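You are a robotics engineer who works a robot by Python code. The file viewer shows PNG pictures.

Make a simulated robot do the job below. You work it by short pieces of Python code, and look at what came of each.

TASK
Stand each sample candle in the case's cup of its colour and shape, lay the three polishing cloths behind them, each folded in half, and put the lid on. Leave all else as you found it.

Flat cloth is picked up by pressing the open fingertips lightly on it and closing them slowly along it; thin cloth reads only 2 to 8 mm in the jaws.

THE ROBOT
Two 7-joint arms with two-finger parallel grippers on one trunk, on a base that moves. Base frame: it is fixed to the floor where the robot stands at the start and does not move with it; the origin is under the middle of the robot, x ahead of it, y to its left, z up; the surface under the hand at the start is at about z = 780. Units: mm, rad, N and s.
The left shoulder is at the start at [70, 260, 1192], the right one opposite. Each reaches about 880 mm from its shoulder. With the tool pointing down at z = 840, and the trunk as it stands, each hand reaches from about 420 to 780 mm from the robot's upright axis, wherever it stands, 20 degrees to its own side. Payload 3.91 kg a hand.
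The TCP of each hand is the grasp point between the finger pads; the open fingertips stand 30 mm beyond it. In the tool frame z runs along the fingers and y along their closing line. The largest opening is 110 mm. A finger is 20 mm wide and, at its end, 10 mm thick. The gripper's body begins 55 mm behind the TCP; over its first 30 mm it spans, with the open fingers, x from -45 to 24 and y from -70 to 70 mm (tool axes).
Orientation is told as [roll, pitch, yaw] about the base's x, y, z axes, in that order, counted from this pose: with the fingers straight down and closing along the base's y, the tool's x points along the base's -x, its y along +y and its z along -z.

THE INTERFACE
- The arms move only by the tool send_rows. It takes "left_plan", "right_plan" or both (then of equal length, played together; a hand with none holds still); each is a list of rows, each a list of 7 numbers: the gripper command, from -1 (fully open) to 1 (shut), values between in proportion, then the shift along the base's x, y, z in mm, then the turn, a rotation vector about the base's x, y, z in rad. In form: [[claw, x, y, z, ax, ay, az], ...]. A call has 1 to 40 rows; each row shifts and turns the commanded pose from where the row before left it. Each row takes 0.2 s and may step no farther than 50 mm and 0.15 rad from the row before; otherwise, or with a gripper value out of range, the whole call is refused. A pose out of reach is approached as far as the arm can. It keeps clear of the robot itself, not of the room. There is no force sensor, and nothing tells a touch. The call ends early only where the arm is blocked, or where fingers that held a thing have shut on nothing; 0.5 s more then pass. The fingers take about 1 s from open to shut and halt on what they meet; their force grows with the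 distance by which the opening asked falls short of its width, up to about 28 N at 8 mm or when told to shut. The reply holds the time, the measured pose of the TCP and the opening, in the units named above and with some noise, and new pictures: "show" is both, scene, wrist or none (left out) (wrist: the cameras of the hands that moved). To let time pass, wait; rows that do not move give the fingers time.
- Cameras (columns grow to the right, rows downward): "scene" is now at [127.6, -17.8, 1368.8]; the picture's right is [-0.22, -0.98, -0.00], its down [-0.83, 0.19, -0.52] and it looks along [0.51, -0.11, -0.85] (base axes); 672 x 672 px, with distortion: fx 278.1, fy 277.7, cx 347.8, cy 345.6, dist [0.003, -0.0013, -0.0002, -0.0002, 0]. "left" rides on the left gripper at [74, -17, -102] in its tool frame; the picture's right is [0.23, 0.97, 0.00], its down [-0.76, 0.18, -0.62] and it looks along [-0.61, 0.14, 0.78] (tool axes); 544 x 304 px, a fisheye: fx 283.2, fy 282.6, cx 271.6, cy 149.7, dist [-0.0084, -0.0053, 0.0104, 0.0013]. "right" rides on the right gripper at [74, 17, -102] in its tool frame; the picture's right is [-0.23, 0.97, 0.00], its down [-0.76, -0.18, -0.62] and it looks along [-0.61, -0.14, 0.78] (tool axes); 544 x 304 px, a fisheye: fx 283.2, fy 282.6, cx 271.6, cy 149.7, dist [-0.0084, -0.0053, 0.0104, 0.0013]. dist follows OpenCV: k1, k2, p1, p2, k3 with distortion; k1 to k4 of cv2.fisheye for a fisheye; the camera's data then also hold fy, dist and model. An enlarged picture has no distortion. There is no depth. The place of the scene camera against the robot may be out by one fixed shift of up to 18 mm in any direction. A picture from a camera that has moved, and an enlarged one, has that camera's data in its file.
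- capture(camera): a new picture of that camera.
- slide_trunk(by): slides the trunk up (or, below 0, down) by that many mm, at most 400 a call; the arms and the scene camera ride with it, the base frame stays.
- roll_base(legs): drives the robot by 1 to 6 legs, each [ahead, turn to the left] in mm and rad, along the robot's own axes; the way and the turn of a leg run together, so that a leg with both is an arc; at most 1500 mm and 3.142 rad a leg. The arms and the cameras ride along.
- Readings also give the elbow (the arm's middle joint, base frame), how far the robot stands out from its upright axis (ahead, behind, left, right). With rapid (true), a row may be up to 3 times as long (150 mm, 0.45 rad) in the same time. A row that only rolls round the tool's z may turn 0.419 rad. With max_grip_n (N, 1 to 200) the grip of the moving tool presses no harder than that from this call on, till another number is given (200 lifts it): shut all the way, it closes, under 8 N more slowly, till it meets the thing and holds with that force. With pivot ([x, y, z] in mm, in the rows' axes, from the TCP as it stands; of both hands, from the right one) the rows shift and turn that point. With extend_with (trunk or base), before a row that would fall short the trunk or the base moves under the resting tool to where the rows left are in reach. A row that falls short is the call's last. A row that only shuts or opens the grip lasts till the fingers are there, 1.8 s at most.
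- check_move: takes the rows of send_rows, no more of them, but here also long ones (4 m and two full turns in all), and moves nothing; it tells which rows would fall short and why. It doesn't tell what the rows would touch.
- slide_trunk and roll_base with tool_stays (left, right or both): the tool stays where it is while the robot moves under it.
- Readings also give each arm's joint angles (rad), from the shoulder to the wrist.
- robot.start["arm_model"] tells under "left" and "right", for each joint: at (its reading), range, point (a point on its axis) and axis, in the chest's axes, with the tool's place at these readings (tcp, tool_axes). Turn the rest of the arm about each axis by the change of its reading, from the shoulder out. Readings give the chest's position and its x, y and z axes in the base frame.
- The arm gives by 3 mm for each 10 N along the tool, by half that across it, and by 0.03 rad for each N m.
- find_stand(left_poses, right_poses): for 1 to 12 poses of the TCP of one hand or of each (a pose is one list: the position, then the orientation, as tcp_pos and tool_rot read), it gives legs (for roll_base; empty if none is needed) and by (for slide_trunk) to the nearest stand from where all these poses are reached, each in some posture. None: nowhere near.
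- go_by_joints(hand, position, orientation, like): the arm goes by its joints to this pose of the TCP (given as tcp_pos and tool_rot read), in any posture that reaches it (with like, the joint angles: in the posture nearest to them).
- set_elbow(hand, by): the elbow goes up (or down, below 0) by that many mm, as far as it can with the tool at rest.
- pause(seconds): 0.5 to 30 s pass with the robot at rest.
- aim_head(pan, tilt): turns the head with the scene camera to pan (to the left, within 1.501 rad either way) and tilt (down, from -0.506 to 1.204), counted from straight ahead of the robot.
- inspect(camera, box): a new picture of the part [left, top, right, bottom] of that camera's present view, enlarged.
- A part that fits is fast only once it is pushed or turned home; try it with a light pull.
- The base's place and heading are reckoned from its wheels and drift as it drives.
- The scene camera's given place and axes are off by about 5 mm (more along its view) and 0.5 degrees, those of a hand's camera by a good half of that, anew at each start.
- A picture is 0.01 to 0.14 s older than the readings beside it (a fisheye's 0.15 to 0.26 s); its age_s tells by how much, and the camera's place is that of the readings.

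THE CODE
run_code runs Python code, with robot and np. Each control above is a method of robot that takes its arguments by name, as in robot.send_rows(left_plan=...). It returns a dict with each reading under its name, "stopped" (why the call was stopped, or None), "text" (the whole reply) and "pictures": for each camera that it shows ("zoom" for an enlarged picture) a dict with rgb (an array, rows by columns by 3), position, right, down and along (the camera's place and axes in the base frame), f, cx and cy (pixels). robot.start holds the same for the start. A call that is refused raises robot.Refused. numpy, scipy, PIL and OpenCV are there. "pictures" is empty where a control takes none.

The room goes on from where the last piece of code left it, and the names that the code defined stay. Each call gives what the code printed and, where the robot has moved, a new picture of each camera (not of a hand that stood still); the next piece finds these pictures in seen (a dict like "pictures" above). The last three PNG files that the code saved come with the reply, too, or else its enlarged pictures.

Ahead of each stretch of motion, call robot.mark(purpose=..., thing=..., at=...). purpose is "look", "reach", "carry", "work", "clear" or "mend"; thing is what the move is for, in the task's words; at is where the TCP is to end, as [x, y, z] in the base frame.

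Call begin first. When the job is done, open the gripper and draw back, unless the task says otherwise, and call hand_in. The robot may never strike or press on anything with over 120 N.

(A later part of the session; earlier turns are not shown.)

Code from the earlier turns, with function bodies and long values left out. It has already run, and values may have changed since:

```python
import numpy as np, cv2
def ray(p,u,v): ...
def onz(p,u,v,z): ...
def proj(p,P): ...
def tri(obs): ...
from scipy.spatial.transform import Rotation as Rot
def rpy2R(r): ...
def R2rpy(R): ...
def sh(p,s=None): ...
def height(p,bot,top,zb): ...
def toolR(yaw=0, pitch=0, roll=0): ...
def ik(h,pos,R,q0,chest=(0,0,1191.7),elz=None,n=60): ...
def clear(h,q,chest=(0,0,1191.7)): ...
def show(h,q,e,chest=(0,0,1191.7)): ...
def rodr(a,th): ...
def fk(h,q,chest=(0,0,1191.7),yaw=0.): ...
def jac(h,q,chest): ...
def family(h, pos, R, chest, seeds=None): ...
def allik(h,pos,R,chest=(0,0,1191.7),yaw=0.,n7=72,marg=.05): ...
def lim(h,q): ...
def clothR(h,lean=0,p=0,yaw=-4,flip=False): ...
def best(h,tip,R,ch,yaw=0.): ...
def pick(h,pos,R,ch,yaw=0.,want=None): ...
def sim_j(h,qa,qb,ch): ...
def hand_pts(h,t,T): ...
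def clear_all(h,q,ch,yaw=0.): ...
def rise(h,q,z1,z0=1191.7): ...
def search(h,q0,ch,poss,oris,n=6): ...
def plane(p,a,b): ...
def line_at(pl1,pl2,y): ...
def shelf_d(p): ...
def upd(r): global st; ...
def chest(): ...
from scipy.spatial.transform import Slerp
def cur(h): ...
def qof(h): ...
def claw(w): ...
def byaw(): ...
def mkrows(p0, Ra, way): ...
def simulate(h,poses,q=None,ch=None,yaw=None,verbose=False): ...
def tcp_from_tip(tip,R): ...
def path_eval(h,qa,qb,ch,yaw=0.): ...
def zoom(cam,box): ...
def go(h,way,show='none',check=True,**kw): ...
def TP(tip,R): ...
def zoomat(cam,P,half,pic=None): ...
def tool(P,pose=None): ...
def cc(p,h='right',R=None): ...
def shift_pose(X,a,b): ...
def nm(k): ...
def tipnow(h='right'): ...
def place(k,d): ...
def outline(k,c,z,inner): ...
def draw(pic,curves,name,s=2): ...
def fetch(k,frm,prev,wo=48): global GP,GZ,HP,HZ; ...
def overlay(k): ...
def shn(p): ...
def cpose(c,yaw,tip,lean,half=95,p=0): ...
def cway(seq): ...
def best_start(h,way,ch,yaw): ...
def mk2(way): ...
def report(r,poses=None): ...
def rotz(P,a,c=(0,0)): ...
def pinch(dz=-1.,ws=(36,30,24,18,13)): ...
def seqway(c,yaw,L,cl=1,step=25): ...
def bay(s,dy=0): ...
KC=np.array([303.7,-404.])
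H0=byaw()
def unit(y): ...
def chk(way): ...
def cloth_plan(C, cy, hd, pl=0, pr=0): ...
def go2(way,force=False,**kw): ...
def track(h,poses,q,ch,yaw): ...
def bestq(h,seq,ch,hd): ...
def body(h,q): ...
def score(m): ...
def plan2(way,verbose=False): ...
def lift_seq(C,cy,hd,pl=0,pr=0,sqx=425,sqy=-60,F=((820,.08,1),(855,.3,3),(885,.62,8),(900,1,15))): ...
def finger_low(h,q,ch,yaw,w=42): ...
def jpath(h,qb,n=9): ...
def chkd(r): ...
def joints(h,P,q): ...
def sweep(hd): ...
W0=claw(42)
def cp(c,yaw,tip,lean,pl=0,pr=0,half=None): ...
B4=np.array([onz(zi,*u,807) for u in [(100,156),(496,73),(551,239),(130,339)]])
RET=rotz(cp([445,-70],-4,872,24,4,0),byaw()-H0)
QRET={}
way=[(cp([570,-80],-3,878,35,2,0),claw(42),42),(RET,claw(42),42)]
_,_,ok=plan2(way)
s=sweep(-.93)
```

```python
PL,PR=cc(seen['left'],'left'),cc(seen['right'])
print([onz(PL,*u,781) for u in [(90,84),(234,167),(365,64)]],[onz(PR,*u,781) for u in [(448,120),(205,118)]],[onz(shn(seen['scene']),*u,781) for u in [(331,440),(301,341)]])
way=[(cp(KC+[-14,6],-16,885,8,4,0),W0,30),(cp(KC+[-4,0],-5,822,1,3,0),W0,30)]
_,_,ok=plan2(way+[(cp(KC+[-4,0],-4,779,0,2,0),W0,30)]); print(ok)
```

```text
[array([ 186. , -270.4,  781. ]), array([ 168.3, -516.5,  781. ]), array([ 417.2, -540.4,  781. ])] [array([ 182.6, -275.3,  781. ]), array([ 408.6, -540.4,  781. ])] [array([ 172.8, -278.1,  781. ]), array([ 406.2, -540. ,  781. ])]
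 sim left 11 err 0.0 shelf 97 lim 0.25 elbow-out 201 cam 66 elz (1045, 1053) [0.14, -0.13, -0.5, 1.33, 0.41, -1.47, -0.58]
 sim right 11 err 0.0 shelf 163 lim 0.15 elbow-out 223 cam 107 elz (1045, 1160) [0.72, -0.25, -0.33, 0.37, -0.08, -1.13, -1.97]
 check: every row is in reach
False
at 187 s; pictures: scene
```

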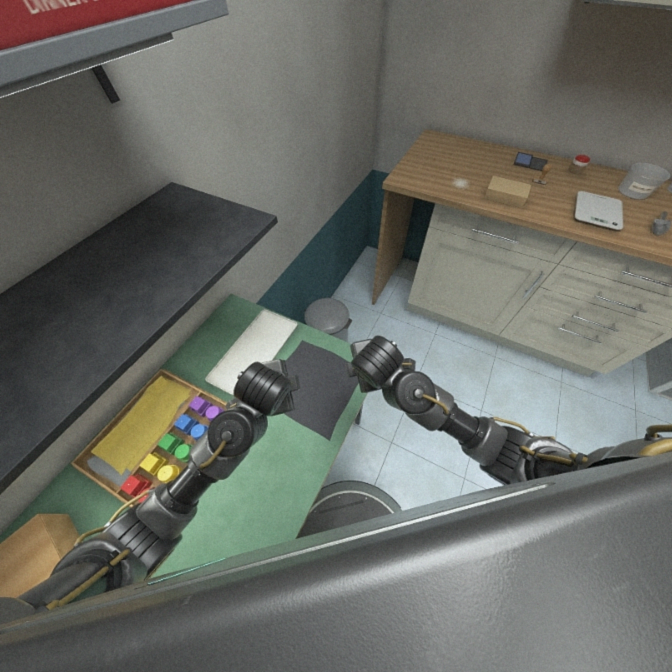

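```python
KC=np.array([299.,-406.]); hd=byaw()
for pl_,pr_ in ((4,-5),(6,-6)):
    LS=lift_seq(KC+[-4,0],-4.5,hd,pl_,pr_,sqx=450,sqy=-70,F=((818,.08,1),(855,.36,4),(888,.7,10),(903,1,17)))
    way=[(P,W0,30) for P in LS[3::-1]]
    _,_,ok=plan2(way+[(P,W0,30) for P in LS[1:]]); print(pl_,pr_,ok)
    rows,poses=mk2(way)
    for h in rows: print(h,track(h,poses[h],qof(h),chest(),hd))
```

```text
sim left 20 err 0.0 shelf 111 lim 0.26 elbow-out 196 cam 81 elz (1044, 1049) [0.15, 0.08, -0.69, 1.83, 0.19, -1.62, -1.03]
 sim right 20 err 0.0 shelf 176 lim 0.2 elbow-out 245 cam 94 elz (1048, 1135) [0.22, 0.2, -0.79, 1.84, 0.23, -1.7, -1.03]
 check: every row is in reach
4 -5 False
left ((np.float64(0.0), np.float64(0.26), 196, 81), array([ 0.1, -0.1, -0.5,  1.4,  0.4, -1.4, -0.6]))
right ((np.float64(0.0), np.float64(0.2), 245, 103), array([ 0.6, -0.2, -0.5,  0.6, -0.1, -1.2, -1.8]))
 sim left 20 err 0.0 shelf 114 lim 0.25 elbow-out 192 cam 85 elz (1041, 1047) [0.11, 0.05, -0.62, 1.84, 0.18, -1.6, -1.1]
 sim right 20 err 0.0 shelf 176 lim 0.21 elbow-out 248 cam 91 elz (1048, 1133) [0.24, 0.21, -0.82, 1.83, 0.23, -1.71, -1.0]
 check: every row is in reach
6 -6 False
left ((np.float64(0.0), np.float64(0.25), 192, 85), array([ 0.1, -0.1, -0.5,  1.4,  0.4, -1.4, -0.7]))
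right ((np.float64(0.0), np.float64(0.21), 248, 103), array([ 0.6, -0.2, -0.5,  0.6, -0.1, -1.2, -1.8]))
at 187 s; pictures: scene
```

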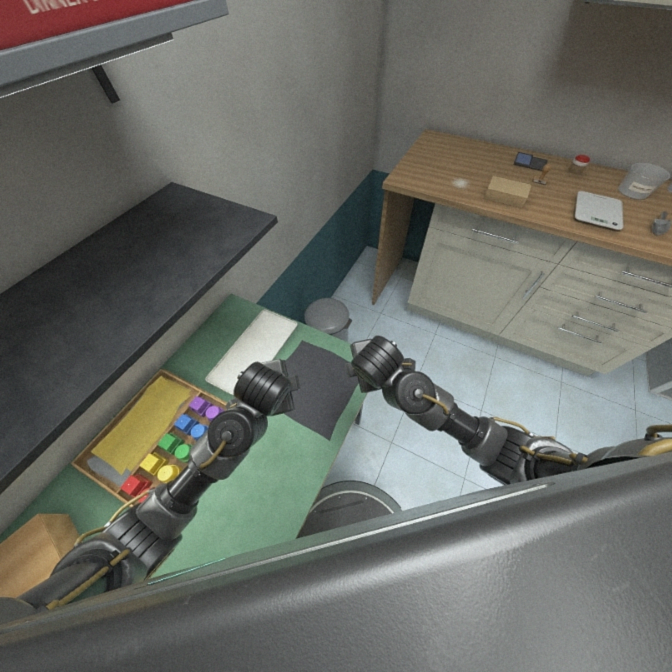

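```python
PLK,PRK=2,-5
LS=lift_seq(KC+[-4,0],-4.5,hd,PLK,PRK,sqx=450,sqy=-70,F=((818,.05,1),(855,.36,4),(888,.7,10),(903,1,17)))
r=go2([(P,W0,30) for P in LS[3:0:-1]])
PL,PR=cc(seen['left'] if False else robot.capture(camera='left')['pictures']['left'],'left'),cc(robot.capture(camera='right')['pictures']['right'])
```

```text
sim left 8 err 0.0 shelf 108 lim 0.28 elbow-out 219 cam 77 elz (1047, 1050) [0.15, -0.07, -0.61, 1.47, 0.46, -1.61, -0.58]
 sim right 8 err 0.0 shelf 173 lim 0.25 elbow-out 245 cam 103 elz (1048, 1109) [0.53, -0.15, -0.44, 0.89, -0.14, -1.39, -1.8]
 check: every row is in reach
 left tip=[ 303.7 -310.2  817.5] err=[-0.2  0.4 -0.5] rot=[0.  0.1 0.2] w=42.5 el=[263.0, 1.0, 1047.0] q=[0.15, -0.07, -0.6, 1.47, 0.43, -1.6, -0.56] shelf=163
 right tip=[ 280.9 -498.9  818.4] err=[-0.1  0.4  0.4] rot=[-0.1  0.1  0.1] w=42.1 el=[11.0, -343.0, 1110.0] q=[0.54, -0.15, -0.45, 0.89, -0.18, -1.39, -1.76] shelf=173
 stopped None chest [   0.2    0.  1414.9] yaw -0.951 t 189.5
at 190 s; pictures: scene, right, left
```

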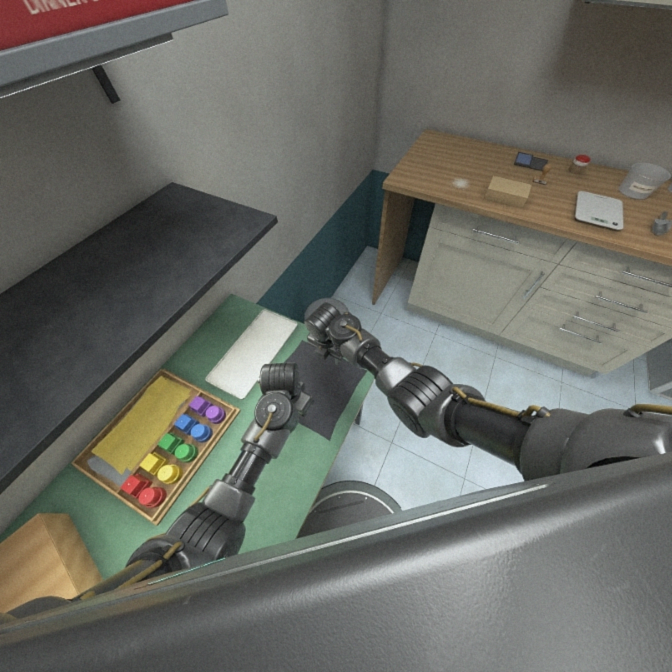

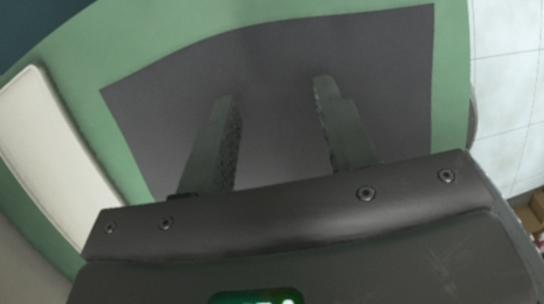

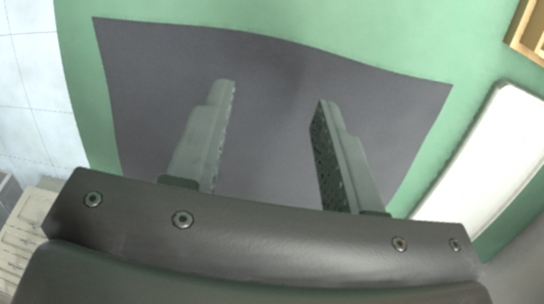

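```python
K4=np.array([onz(PL,91.5,16,781),onz(PL,453,85,781),onz(PR,98,89.5,781),onz(PR,434.5,3,781)]); print(K4,K4.mean(0))
a,b=(K4[0]+K4[1])/2,(K4[2]+K4[3])/2; ky=np.degrees(np.arctan2(-(a-b)[0],(a-b)[1])); KP=K4.mean(0)[:2]-unit(ky)*3.5; print(ky,KP)
if abs(ky+4.5)<2 and np.linalg.norm(KP-KC)<12:
    way=[(cp(KP,ky,792,0,PLK,PRK),W0,20),(cp(KP,ky,779.5,0,PLK,PRK),W0,-2)]
    rows,poses,ok=plan2(way); ms={h:track(h,poses[h],qof(h),chest(),byaw())[0] for h in rows}
    if all(m[0]<1 and m[1]>.15 and m[2]>=196 and m[3]>=72 for m in ms.values()):
        r=go2(way,force=True)
        if all(tipnow(h)[2]>780.7 for h in ('left','right')):
            r=pinch(); La=zoom('left',[150,10,400,220]); Ra2=zoom('right',[150,10,400,220])
```

```text
[[ 182.7 -269.3  781. ]
 [ 434.4 -291.9  781. ]
 [ 413.7 -544.2  781. ]
 [ 163.2 -522.3  781. ]] [ 298.5 -407.   781. ]
-4.53682031659612 [ 295.  -406.7]
 sim left 4 err 0.0 shelf 169 lim 0.27 elbow-out 199 cam 84 elz (1048, 1049) [0.14, -0.13, -0.51, 1.33, 0.41, -1.47, -0.58]
 sim right 4 err 0.0 shelf 177 lim 0.2 elbow-out 261 cam 149 elz (1118, 1137) [0.64, -0.2, -0.48, 0.55, -0.15, -1.17, -1.8]
 check: every row is in reach
 sim left 4 err 0.0 shelf 169 lim 0.27 elbow-out 199 cam 84 elz (1048, 1049) [0.14, -0.13, -0.51, 1.33, 0.41, -1.47, -0.58]
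 sim right 4 err 0.0 shelf 177 lim 0.2 elbow-out 261 cam 149 elz (1118, 1137) [0.64, -0.2, -0.48, 0.55, -0.15, -1.17, -1.8]
 check: every row is in reach
 left tip=[ 302.4 -312.1  782. ] err=[-0.2 -0.3  2.5] rot=[ 0.3 -0.2 -0.1] w=42.5 el=[248.0, -8.0, 1050.0] q=[0.14, -0.13, -0.52, 1.33, 0.4, -1.48, -0.57] shelf=175
 right tip=[ 287.2 -500.8  781.6] err=[-0.4  0.6  2.1] rot=[ 0.1 -0.1 -0. ] w=42.1 el=[41.0, -354.0, 1136.0] q=[0.64, -0.2, -0.48, 0.57, -0.16, -1.18, -1.79] shelf=189
 stopped None chest [  -0.4    1.  1415.2] yaw -0.951 t 190.8
 left tip=[ 302.1 -313.2  781.8]  w=3.5 el=[247.0, -8.0, 1049.0] q=[0.14, -0.13, -0.52, 1.33, 0.4, -1.48, -0.57] shelf=176
 right tip=[ 290.1 -500.2  782. ]  w=5.1 el=[41.0, -354.0, 1136.0] q=[0.64, -0.2, -0.48, 0.57, -0.16, -1.18, -1.79] shelf=188
 stopped None chest [  -0.3    1.1 1415. ] yaw -0.951 t 197.8
at 198 s; pictures: scene, right, left, 328_zoom.png, 329_zoom.png
```

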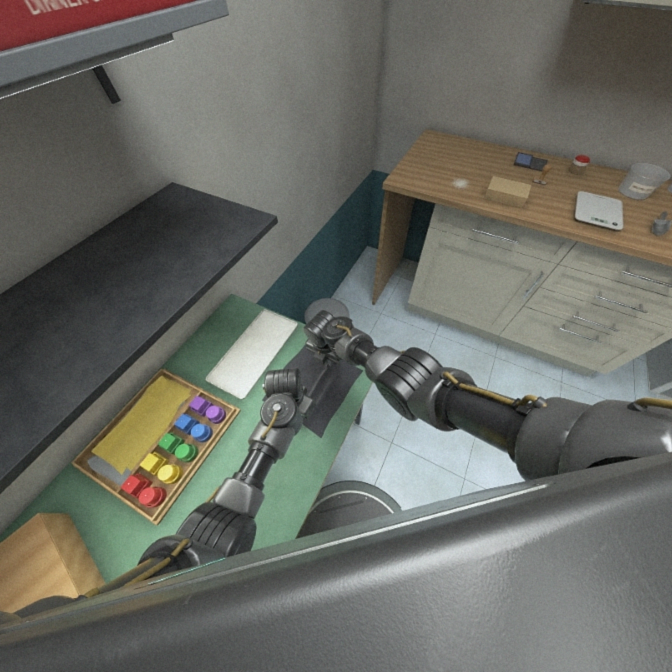

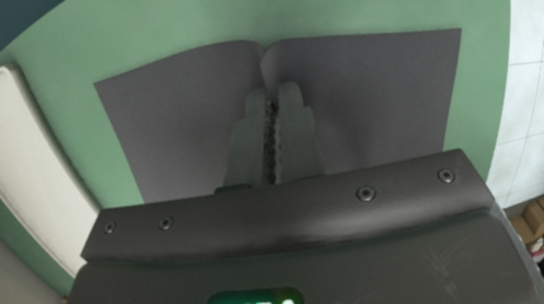

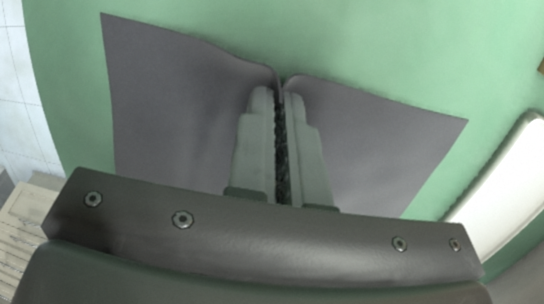

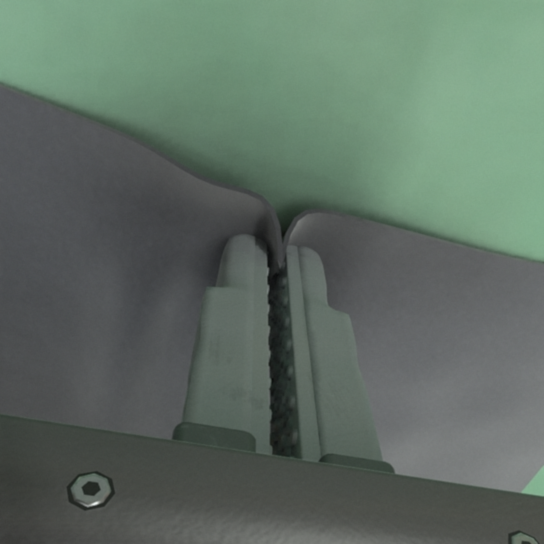

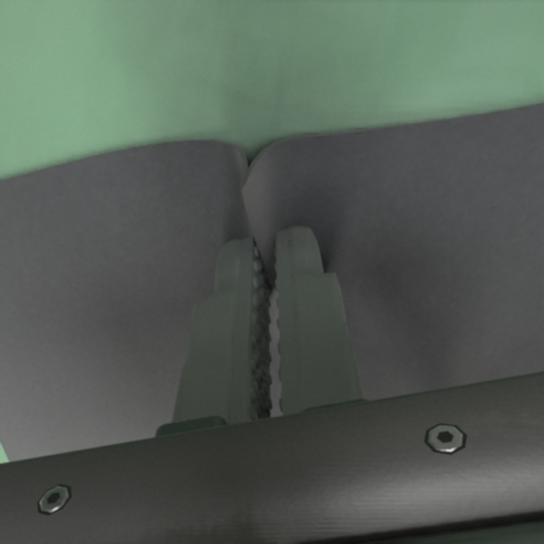

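```python
PL,PR=cc(seen['left'],'left'),cc(seen['right']); e=unit(ky)
for h,pic,n_,f_ in (('left',PL,(100,12),(469,120)),('right',PR,(462,28),(93,83))):
    t=tipnow(h)[:2]; print(h,'near',(t-onz(pic,*n_,781)[:2])@e,'far',(onz(pic,*f_,781)[:2]-t)@e)
C0=(tipnow('left')+tipnow('right'))[:2]/2; dd=(tipnow('left')-tipnow('right'))[:2]; y0=np.degrees(np.arctan2(-dd[0],dd[1])); HALF=np.linalg.norm(dd)/2; print(C0,y0,HALF)
LS=lift_seq(C0,y0,byaw(),PLK,PRK,sqx=440,sqy=-70,F=((826,.06,1),(862,.33,4),(892,.66,9),(907,1,17)))
way=[(P,1,22) for P in LS[1:]]
robot.mark(purpose='work',thing='dark polishing cloth',at=LS[-1]['right'][0].round().tolist())
r=go2(way)
La=zoom('left',[100,0,450,220]); Ra2=zoom('right',[100,0,450,220]); Zi=zoom('scene',[250,320,410,480])
```

```text
left near 97.15182826764408 far 122.3046895797435
right near 112.35991815664843 far 107.16157503541844
[ 296.1 -406.7] -3.67423331862031 93.67666872948378
 sim left 12 err 0.0 shelf 124 lim 0.25 elbow-out 207 cam 73 elz (1046, 1049) [0.18, 0.11, -0.76, 1.85, 0.16, -1.67, -0.93]
 sim right 12 err 0.0 shelf 168 lim 0.23 elbow-out 246 cam 89 elz (1049, 1124) [0.2, 0.2, -0.77, 1.87, 0.14, -1.72, -0.95]
 check: every row is in reach
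 left tip=[ 313.6 -319.   903.8] err=[ 1.1  0.8 -3.2] rot=[ 0.1 -0.3  0.1] w=2.3 el=[322.0, 36.0, 1047.0] q=[0.17, 0.12, -0.76, 1.84, 0.13, -1.66, -0.9] shelf=122
 right tip=[ 161.5 -434.2  903.5] err=[-1.8 -1.1 -3.4] rot=[ 0.6  0.1 -0.2] w=2.3 el=[-161.0, -318.0, 1052.0] q=[0.2, 0.2, -0.78, 1.87, 0.2, -1.71, -1.0] shelf=260
 stopped None chest [   0.8    0.  1415.4] yaw -0.951 t 200.8
at 202 s; pictures: scene, right, left, 333_zoom.png, 334_zoom.png, 335_zoom.png
```

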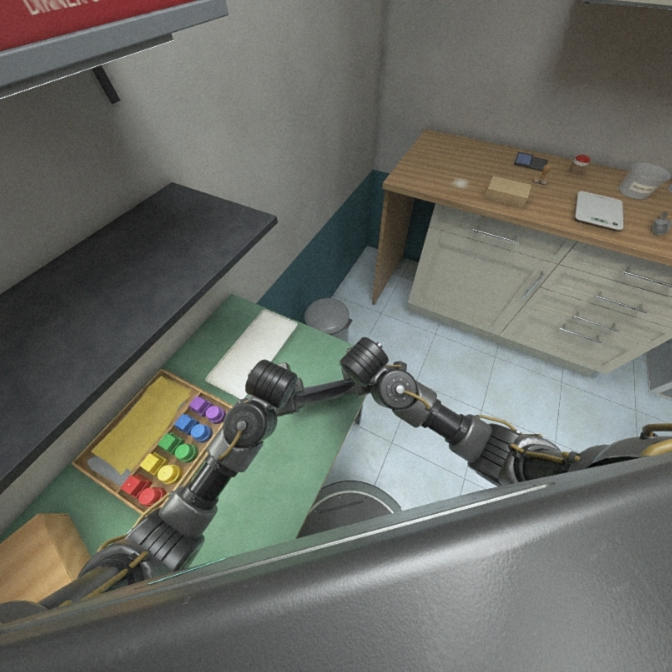

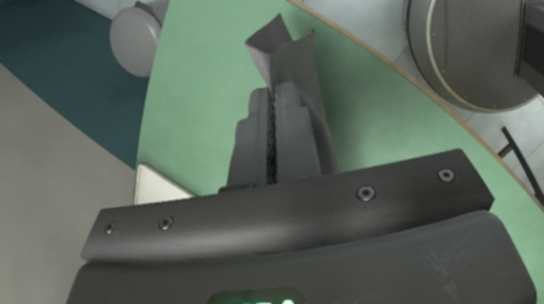

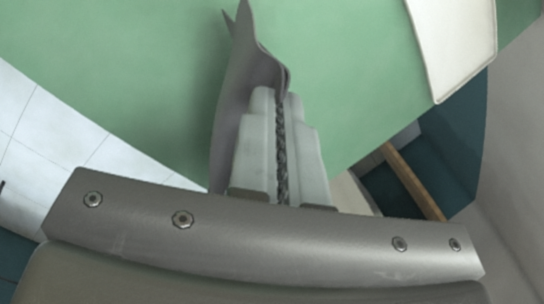

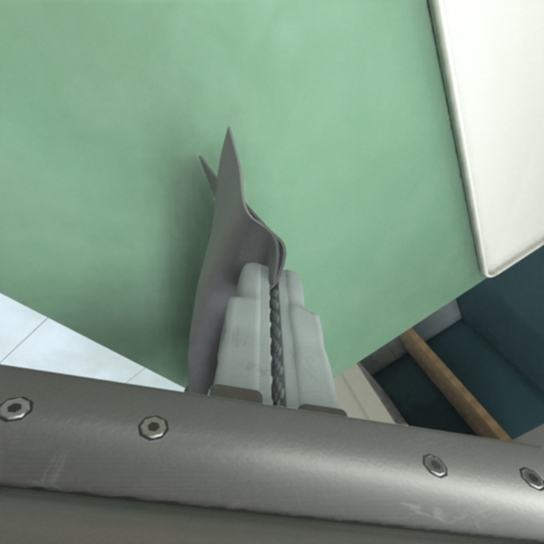

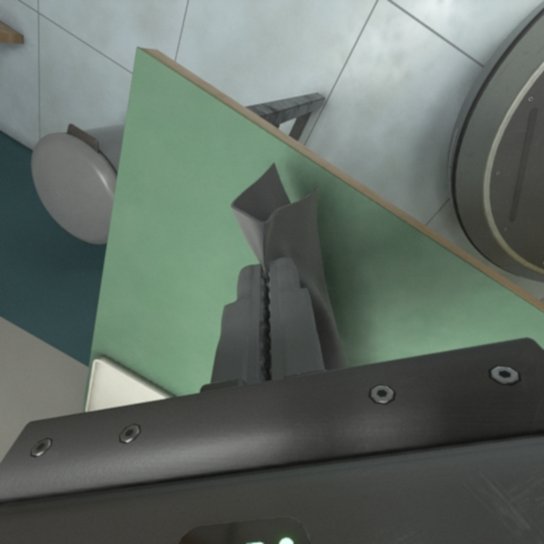

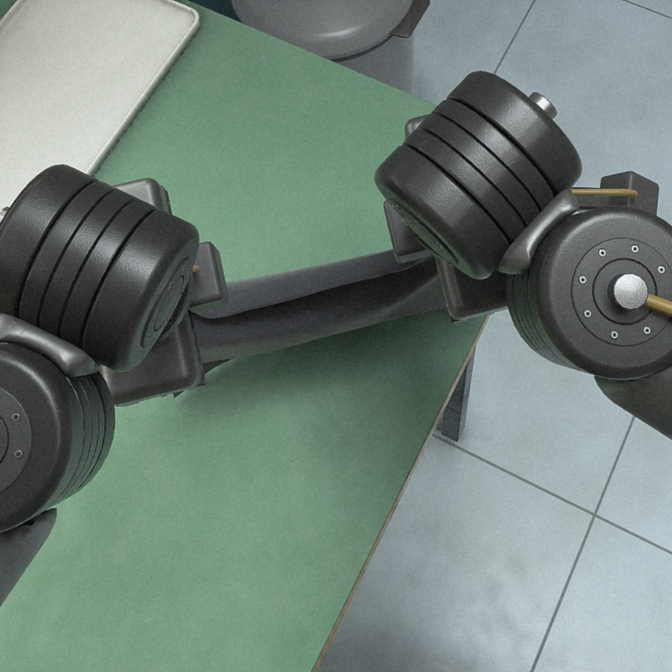

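```python
s=sweep(-.1); print(s)
robot.mark(purpose='carry',thing='dark polishing cloth',at=[691,-185,845])
if min(v[0] for v in s.values())>25:
    chkd(robot.roll_base(legs=[[0,(-.1-byaw())/1.015]]))
    La=cc(zoom('left',[280,0,544,200]),'left'); Ra2=cc(zoom('right',[0,0,264,200])); Zi=zoom('scene',[245,290,385,430])
```

```text
{'left': array([63., 75.]), 'right': array([68., 74.])}
 left tip=[446.1  23.3 904.2]  w=2.3 el=[186.0, 265.0, 1047.0] q=[0.17, 0.12, -0.76, 1.84, 0.13, -1.66, -0.9] shelf=67
 right tip=[ 432.4 -167.1  903.3]  w=2.3 el=[132.0, -331.0, 1052.0] q=[0.2, 0.2, -0.78, 1.86, 0.2, -1.71, -1.0] shelf=69
 stopped None chest [   0.5    0.3 1415.4] yaw -0.104 t 205.2
at 205 s; pictures: scene, right, left, 338_zoom.png, 339_zoom.png, 340_zoom.png
```

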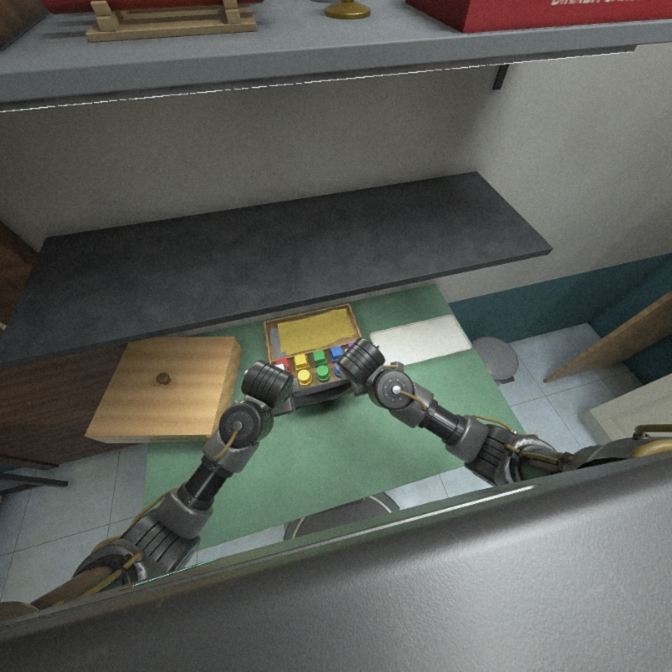

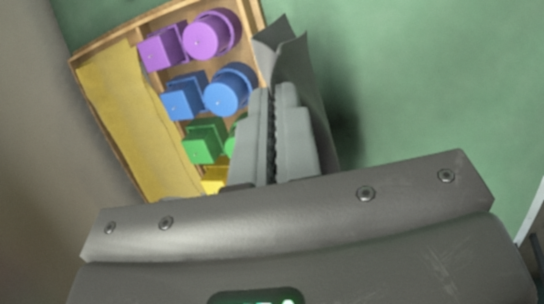

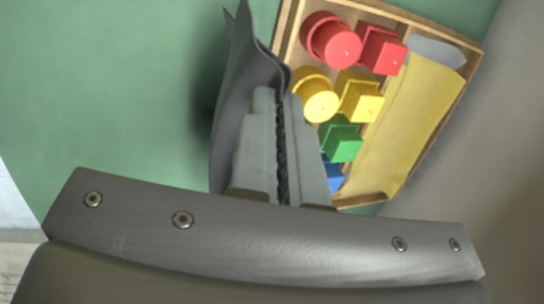

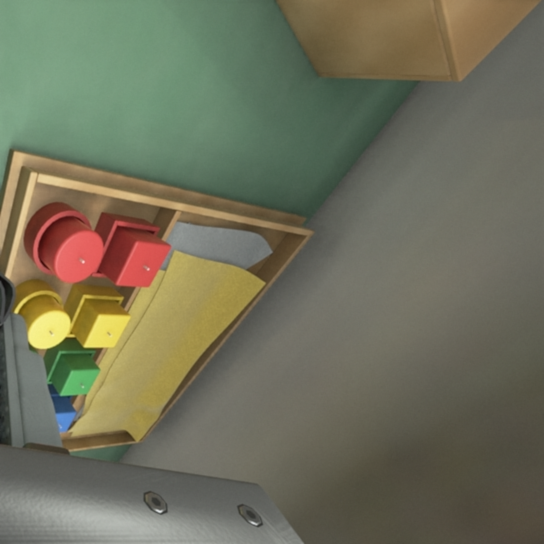

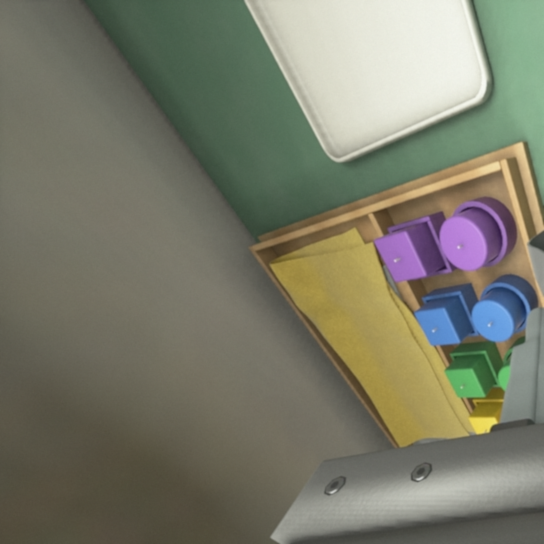

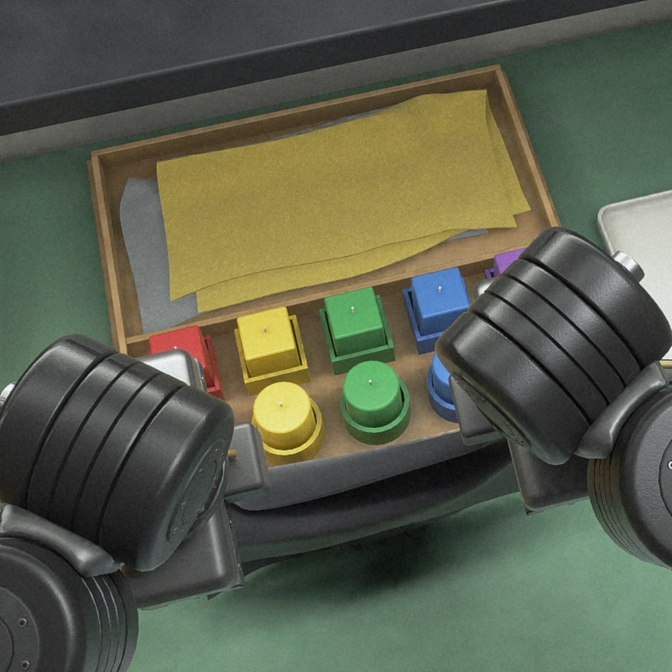

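```python
zi=shn(Zi); B4n=np.array([onz(zi,*u,807) for u in [(99,156),(495,73)]]); dB=(B4n-B4[:2]).mean(0)[:2]; print(dB)
print(onz(La,80,260,829),onz(La,145,267,829),onz(Ra2,461,245,829),onz(Ra2,398,259,829))
BC=np.array([684.,-95.5])+dB; BY=-3.0; HALF=95.2
r=go2([(cp([500,-80],-3.4,908,33,2,-4),1,25)])
chkd(robot.slide_trunk(by=-72,tool_stays='both'))
Zi=zoom('scene',[245,290,385,430])
```

```text
[ 0.1 -4.8]
[530.5  29.5 829. ] [587.5  26.8 829. ] [ 516.8 -204.2  829. ] [ 574.5 -207.8  829. ]
 sim left 3 err 0.0 shelf 69 lim 0.43 elbow-out 309 cam 91 elz (1053, 1080) [0.41, 0.28, -1.14, 1.76, 0.22, -1.42, -0.59]
 sim right 3 err 0.0 shelf 71 lim 0.39 elbow-out 338 cam 94 elz (1058, 1081) [0.36, 0.36, -1.05, 1.8, 0.25, -1.42, -0.76]
 check: every row is in reach
 left tip=[504.8  15.3 908.6] err=[-0.8  0.3  0.7] rot=[0.1 0.1 0.1] w=2.3 el=[264.0, 315.0, 1080.0] q=[0.41, 0.29, -1.14, 1.77, 0.22, -1.43, -0.59] shelf=75
 right tip=[ 494.6 -175.4  908. ] err=[ 0.2 -0.3  0. ] rot=[ 0.  -0.1 -0.1] w=2.3 el=[176.0, -389.0, 1082.0] q=[0.37, 0.36, -1.06, 1.8, 0.25, -1.42, -0.75] shelf=76
 stopped None chest [   0.8   -0.2 1415.4] yaw -0.105 t 207.4
 left tip=[504.6  15.2 909.2]  w=2.3 el=[275.0, 308.0, 1013.0] q=[0.44, 0.27, -1.05, 1.95, 0.19, -1.64, -0.65] shelf=75
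 right tip=[ 494.4 -175.2  908.5]  w=2.3 el=[188.0, -386.0, 1014.0] q=[0.4, 0.35, -0.97, 1.98, 0.21, -1.63, -0.81] shelf=76
 stopped None chest [   0.5   -0.  1343.7] yaw -0.105 t 209.3
at 210 s; pictures: scene, right, left, 345_zoom.png
```

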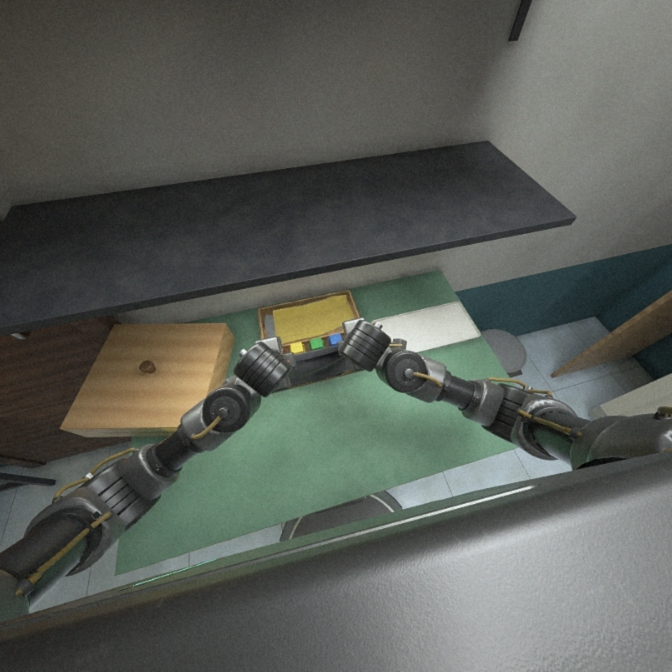

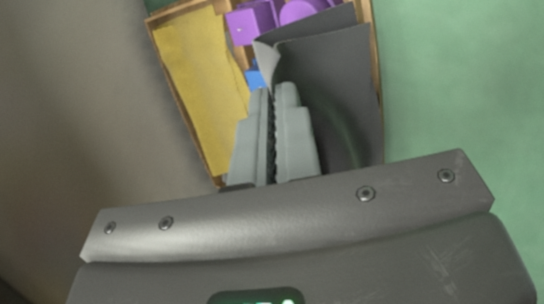

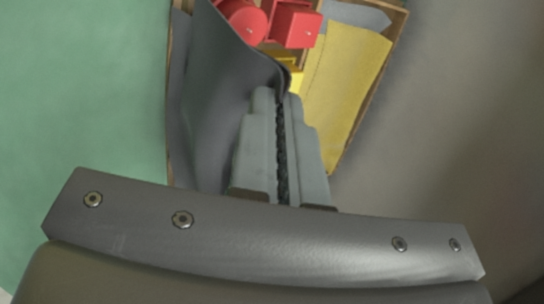

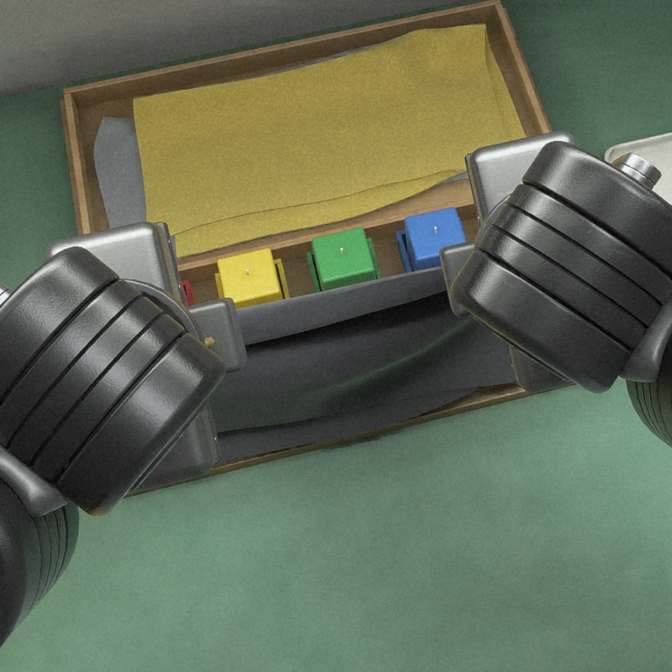

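```python
r=go2([(cp(bay(-110,10),BY,904,42,2,-4),1,25),(cp(bay(-50,10),BY,877,40,2,-4),1,20),(cp(bay(-5,10),BY,849,38,2,-4),1,18),(cp(bay(27,10),BY,823,35,2,-4),1,15)])
La=cc(zoom('left',[40,0,400,220]),'left'); Ra2=cc(zoom('right',[140,0,500,220])); Zi=zoom('scene',[240,270,400,430])
```

```text
sim left 13 err 0.0 shelf 60 lim 0.4 elbow-out 323 cam 85 elz (1020, 1064) [0.68, 0.0, -0.75, 0.93, -0.09, -0.97, -0.7]
 sim right 13 err 0.0 shelf 61 lim 0.43 elbow-out 330 cam 92 elz (1020, 1064) [0.68, 0.02, -0.71, 0.92, -0.06, -0.98, -0.86]
 check: every row is in reach
 left tip=[717.7   3.8 821.9] err=[ 1.5  0.5 -1.3] rot=[ 0.  -0.4 -0. ] w=2.3 el=[352.0, 206.0, 1065.0] q=[0.69, 0.01, -0.77, 0.92, -0.1, -0.96, -0.68] shelf=79
 right tip=[ 706.5 -187.1  821.5] err=[ 0.5 -0.4 -1.5] rot=[ 0.2  0.  -0. ] w=2.3 el=[299.0, -281.0, 1064.0] q=[0.68, 0.02, -0.7, 0.91, -0.05, -0.97, -0.87] shelf=84
 stopped None chest [   0.3   -0.1 1343.1] yaw -0.105 t 213.3
at 213 s; pictures: scene, right, left, 349_zoom.png, 350_zoom.png, 351_zoom.png
```

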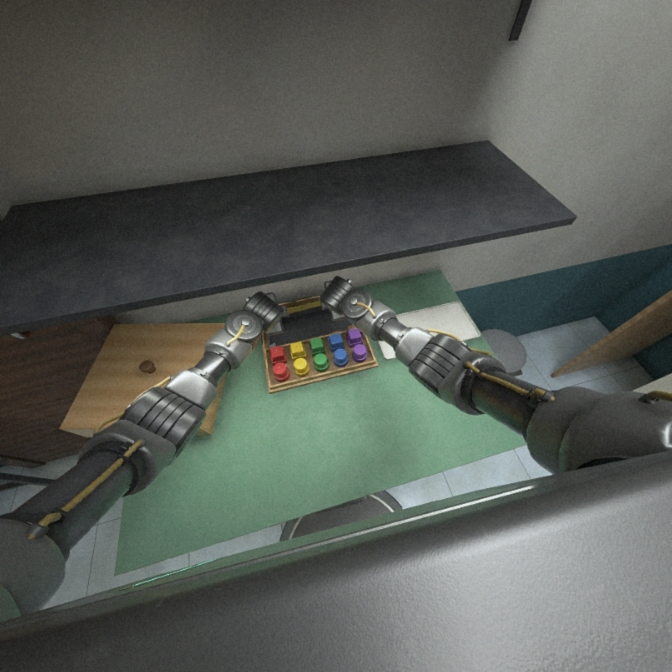

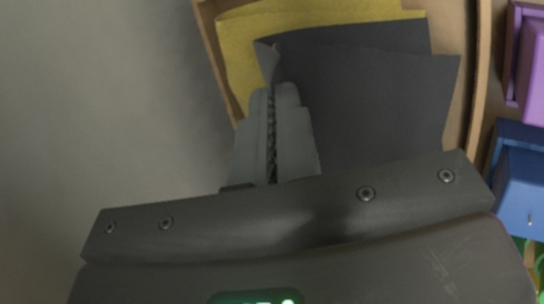

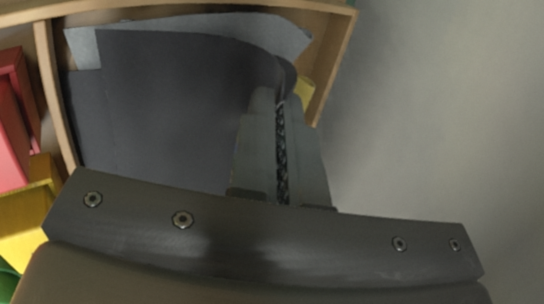

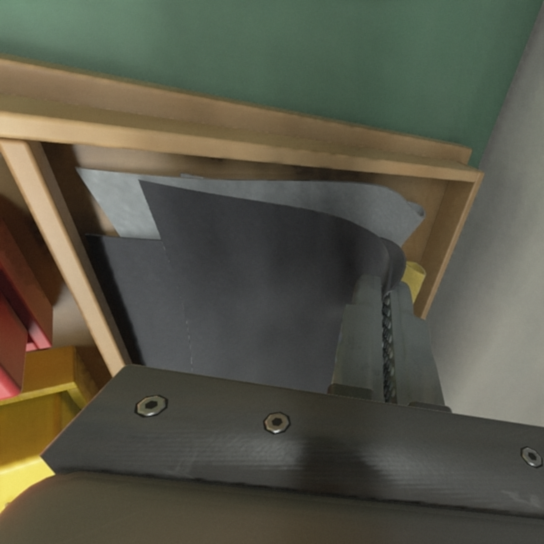

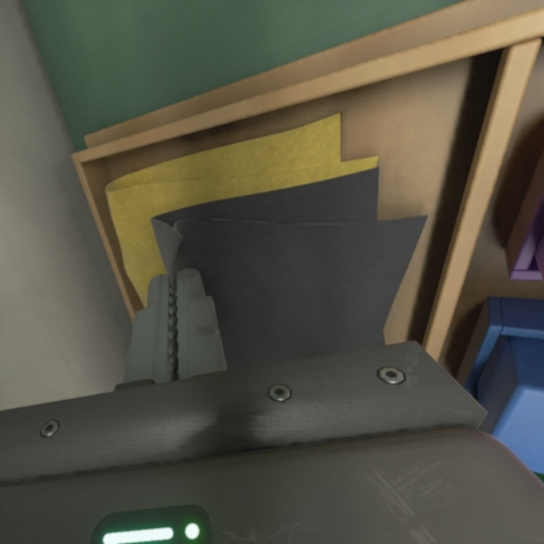

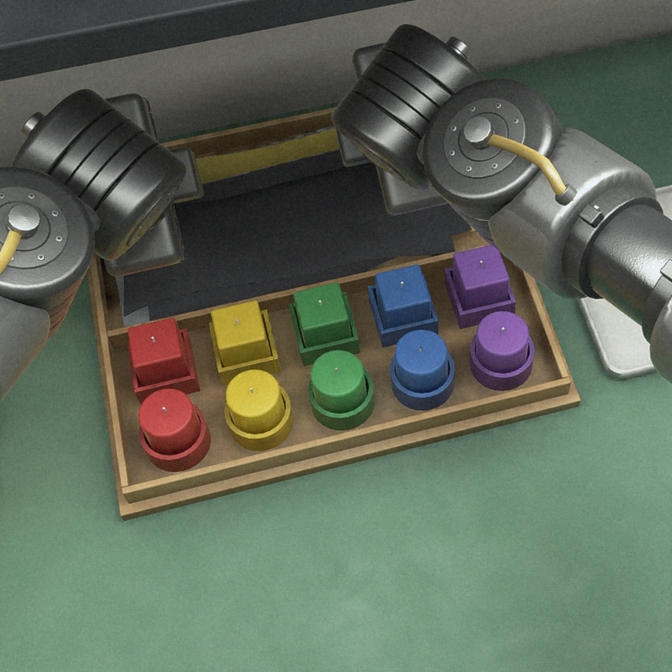

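```python
a,b=onz(La,139,180,799),onz(La,83,234,796); print('left top',a,'bottom',b,np.linalg.norm(a-b),'divider',onz(La,28,142,807),'wall',onz(La,478,179,807))
a,b=onz(Ra2,428,215,798),onz(Ra2,379,167,796); print('right top',a,'bottom',b,np.linalg.norm(a-b),'divider',onz(Ra2,504,48,807),'yellow',onz(Ra2,378,157,793),onz(Ra2,341,113,790),onz(Ra2,106,187,795),'wall',onz(Ra2,80,162,807))
```

```text
left top [636.8  50.1 799. ] bottom [619.  34. 796.] 24.14764322245595 divider [618.6  60.2 807. ] wall [777.9  54.5 807. ]
right top [ 614.1 -205.5  798. ] bottom [ 628.9 -222.1  796. ] 22.297502810364527 divider [ 605.2 -243.9  807. ] yellow [ 629.7 -224.6  793. ] [ 641.7 -239.8  790. ] [ 761.2 -237.3  795. ] wall [ 760.4 -252.3  807. ]
at 213 s; pictures: none, as the robot has not moved
```

```python
r=go2([(cp(bay(31,4),BY,823,35,2,-4),1,-1)])
robot.mark(purpose='clear',thing='dark polishing cloth',at=[675,-190,897])
here={h:cur(h) for h in ('left','right')}
r=go2([(here,claw(16),-1),(cp(bay(40,4),BY,827,36,2,-4),claw(32),-2),(cp(bay(53,4),BY,829,38,2,-4),claw(32),-2),(cp(bay(50,4),BY,853,39,2,-3),claw(32),-1),(cp(bay(10,2),BY,875,39,2,0),claw(42),-1)])
La=cc(zoom('left',[40,0,400,220]),'left'); Ra2=cc(zoom('right',[140,0,500,220])); Zi=zoom('scene',[240,270,400,430])
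```

```text
sim left 1 err 0.0 shelf 74 lim 0.39 elbow-out 323 cam 129 elz (1070, 1070) [0.71, -0.01, -0.77, 0.88, -0.1, -0.96, -0.68]
 sim right 1 err 0.0 shelf 82 lim 0.43 elbow-out 332 cam 133 elz (1066, 1066) [0.69, 0.02, -0.69, 0.9, -0.06, -0.96, -0.88]
 check: every row is in reach
 left tip=[720.4  -3.5 822.9] err=[ 0.4 -0.7 -0.1] rot=[ 0.2  0.1 -0.1] w=2.3 el=[356.0, 197.0, 1071.0] q=[0.71, -0.02, -0.77, 0.88, -0.11, -0.96, -0.68] shelf=73
 right tip=[ 710.3 -192.5  823.4] err=[0.3 0.5 0.4] rot=[ 0.1  0.1 -0. ] w=2.3 el=[302.0, -282.0, 1066.0] q=[0.69, 0.02, -0.69, 0.9, -0.06, -0.96, -0.87] shelf=82
 stopped None chest [   0.3    0.2 1343.1] yaw -0.105 t 214.1
 sim left 7 err 0.0 shelf 61 lim 0.37 elbow-out 323 cam 117 elz (1053, 1082) [0.65, 0.07, -0.81, 1.21, -0.06, -1.14, -0.66]
 sim right 7 err 0.0 shelf 68 lim 0.4 elbow-out 332 cam 125 elz (1042, 1078) [0.58, 0.11, -0.61, 1.26, -0.14, -1.09, -0.86]
 check: every row is in reach
 left tip=[698.6  -3.1 874.9] err=[-0.2  0.8 -0. ] rot=[-0.3  0.4 -0.1] w=42.1 el=[338.0, 229.0, 1051.0] q=[0.63, 0.06, -0.78, 1.22, -0.05, -1.13, -0.7] shelf=66
 right tip=[ 689.  -194.7  875.3] err=[-0.1 -0.6  0.3] rot=[-0.4 -0.2 -0. ] w=42.1 el=[269.0, -317.0, 1043.0] q=[0.59, 0.12, -0.63, 1.25, -0.13, -1.09, -0.86] shelf=68
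 stopped None chest [  -0.2   -0.1 1343.8] yaw -0.105 t 216.7
at 217 s; pictures: scene, right, left, 357_zoom.png, 358_zoom.png, 359_zoom.png
```

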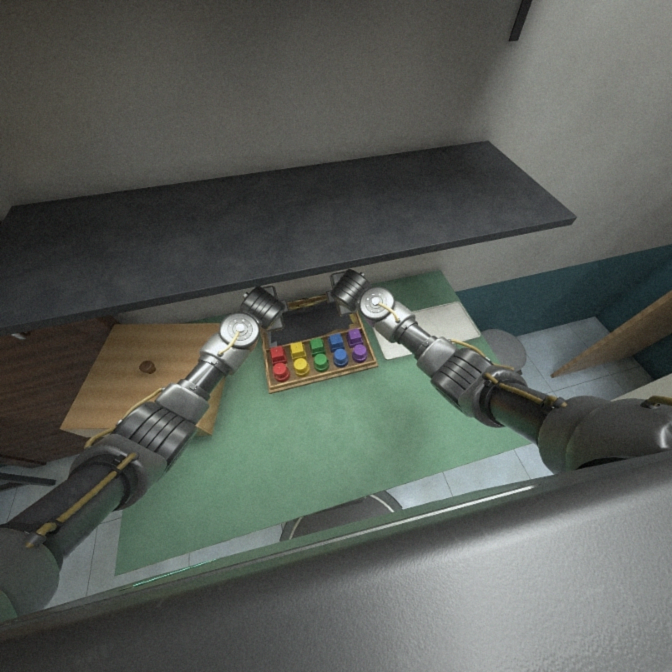

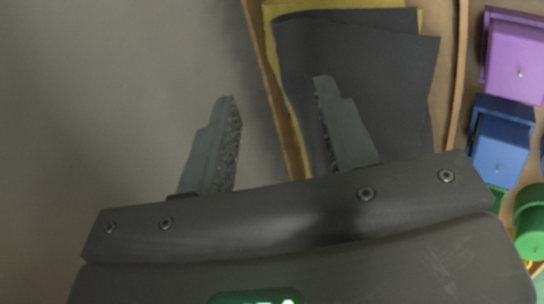

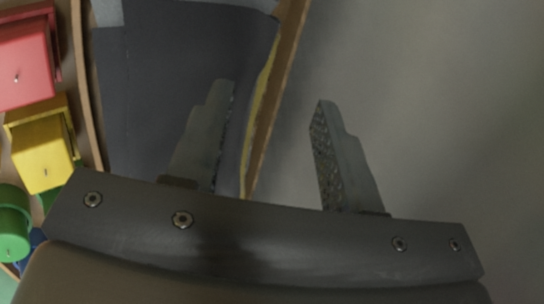

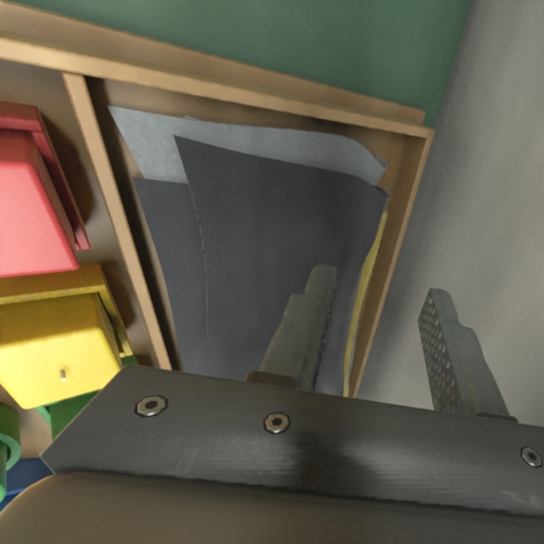

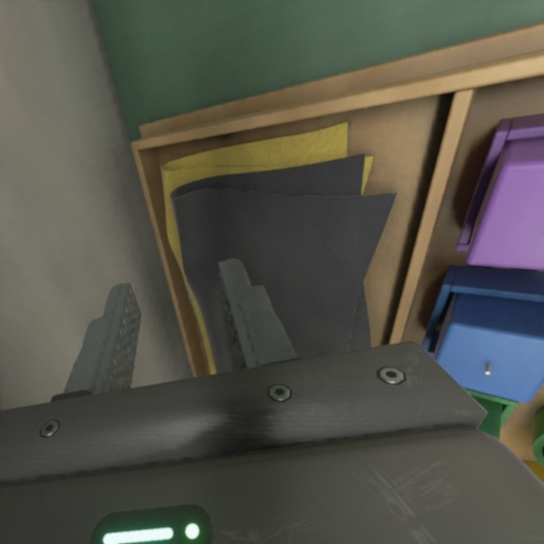

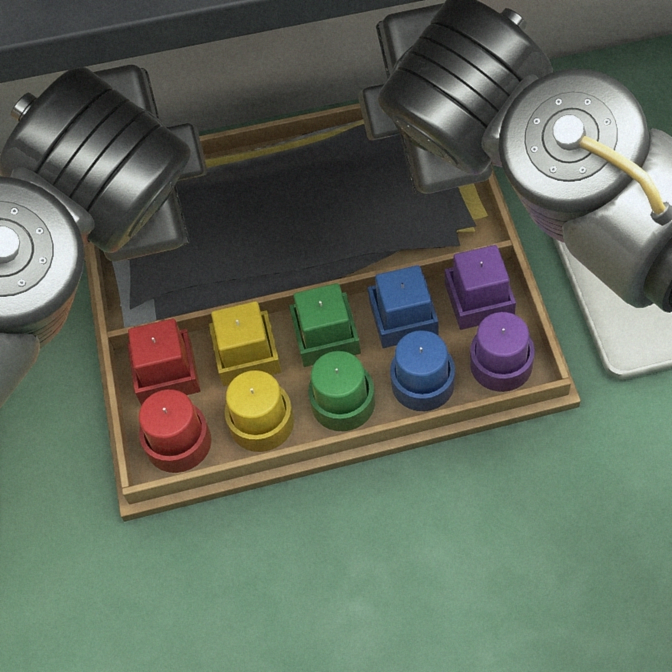

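```python
a,b=onz(La,173,135,799),onz(La,134,179,796); print(a,b,np.linalg.norm(a-b)); a,b=onz(Ra2,396,194,798),onz(Ra2,364,154,796); print(a,b,np.linalg.norm(a-b))
Zl=shn(zoom('scene',[55,300,245,490])); Zn=shn(zoom('scene',[122,342,172,392]))
```

```text
[638.8  43.5 799. ] [621.6  26.3 796. ] 24.59457488079694
[ 616.2 -209.2  798. ] [ 630.9 -227.   796. ] 23.14817865831042
at 217 s; pictures: 361_zoom.png, 362_zoom.png
```

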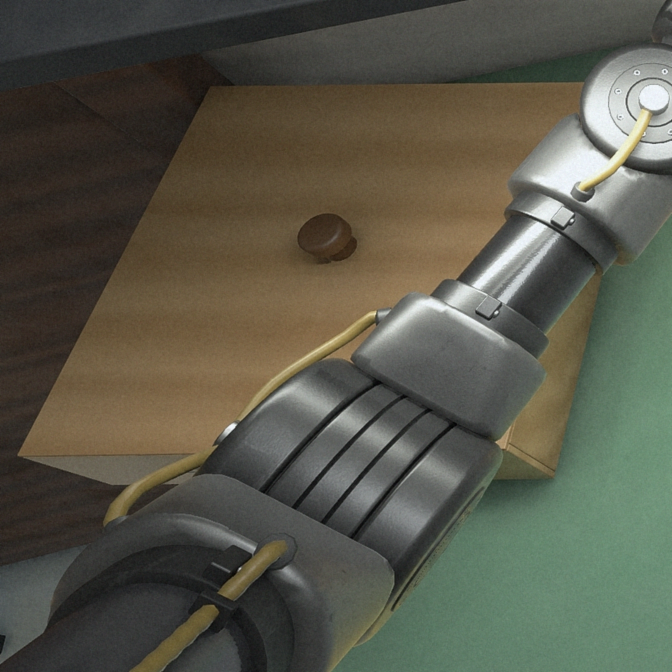

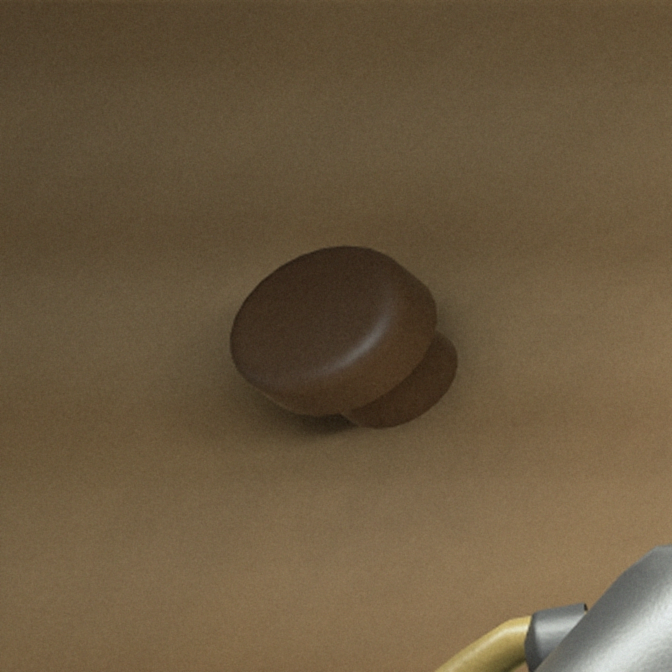

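```python
print(height(Zl,(553,476),(505,447),780))
for z in (853,857):
    A,B,C_=[onz(Zl,*u,z) for u in [(212,86),(18,455),(505,447)]]; print(z,A,B,C_,np.linalg.norm(A-B),np.linalg.norm(B-C_),(A+C_)/2,np.degrees(np.arctan2(*(A-B)[1::-1])),np.degrees(np.arctan2(-(B-C_)[0],(B-C_)[1])))
    print('   knob',height(Zn,(396,378),(311,318),z),np.linalg.norm(onz(Zn,268,404,z+22)-onz(Zn,392,258,z+22)),np.linalg.norm(onz(Zn,355,420,z+2)-onz(Zn,447,337,z+2)))
KN=np.array([606.,340.])
def rowsim(h,way,q=None,p0=None):
    rows,poses=mkrows(*(p0 or cur(h)),way); q=qof(h) if q is None else q
    s,qe=simulate(h,poses,q); m,_=track(h,poses,q,chest(),byaw()); print(h,len(rows),'err',s['err'],'shelf',s['shelf'],'lim',s['lim'],'elbow',m[2],'cam',m[3],'elz',s['elz'],qe.round(2).tolist()); return rows,poses,qe
for gy in (-17,-30,-45):
  for pit in (42,):
    Rg=toolR(gy,pit); Rp=toolR(gy+14,pit); pl,Rl=cur('left'); Rm=Slerp([0,1],Rot.from_matrix([Rl,Rg]))(.35).as_matrix()
    way=[(TP([640,90,915],Rm),Rm,0,40),(TP(np.r_[KN-unit(gy)*25,905],Rg),Rg,0,40),(TP(np.r_[KN+unit(gy)*8,868],Rg),Rg,0,20)]
    rows,poses,qe=rowsim('left',way)
    rowsim('left',[(TP(np.r_[KN+unit(gy)*8,932],Rg),Rg,0,30),(TP([635,-97,932],Rp),Rp,0,40),(TP([635,-97,876],Rp),Rp,0,30)],qe,poses[-1])
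```

```text
(array([419.5, 236.9, 780. ]), array([419.7, 236.7, 857.6]))
853 [810.9 453.8 853. ] [521.1 549.5 853. ] [421.7 238.6 853. ] 305.12067219126175 326.3617231477505 [616.3 346.2 853. ] -18.26712411383639 -17.743957287248183
   knob (array([616.4, 347.8, 853. ]), array([616.2, 348.1, 879.6])) 33.88120439056912 21.60919165322739
857 [806.8 450.9 857. ] [518.8 545.9 857. ] [419.9 236.9 857. ] 303.2936022979009 324.40746133249445 [613.4 343.9 857. ] -18.26712411383639 -17.74395728724819
   knob (array([613.6, 345.4, 857. ]), array([613.3, 345.7, 883.5])) 33.671413651308654 21.479406718373134
left 14 err 15.3 shelf 28 lim 0.02 elbow 179 cam 94 elz (979, 1080) [0.54, -0.28, 1.26, 1.64, -0.81, -1.39, -0.62]
left 16 err 0.0 shelf 20 lim 0.02 elbow 195 cam 84 elz (978, 1071) [0.62, -0.1, -1.09, 1.18, 0.48, -1.21, 0.67]
left 14 err 23.5 shelf 25 lim 0.02 elbow 185 cam 99 elz (986, 1096) [0.7, -0.25, 1.49, 1.56, -0.82, -1.59, -0.99]
left 16 err 38.7 shelf 17 lim 0.02 elbow 183 cam 81 elz (985, 1098) [0.54, -0.05, -0.91, 1.29, 0.23, -1.11, 0.55]
left 14 err 22.2 shelf 21 lim 0.02 elbow 197 cam 101 elz (995, 1093) [0.76, -0.18, 1.52, 1.44, -0.72, -1.76, -1.29]
left 16 err 87.2 shelf 8 lim 0.02 elbow 188 cam 80 elz (998, 1103) [0.45, -0.08, -0.6, 1.33, -0.08, -1.03, 0.29]
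at 217 s; pictures: none, as the robot has not moved
```

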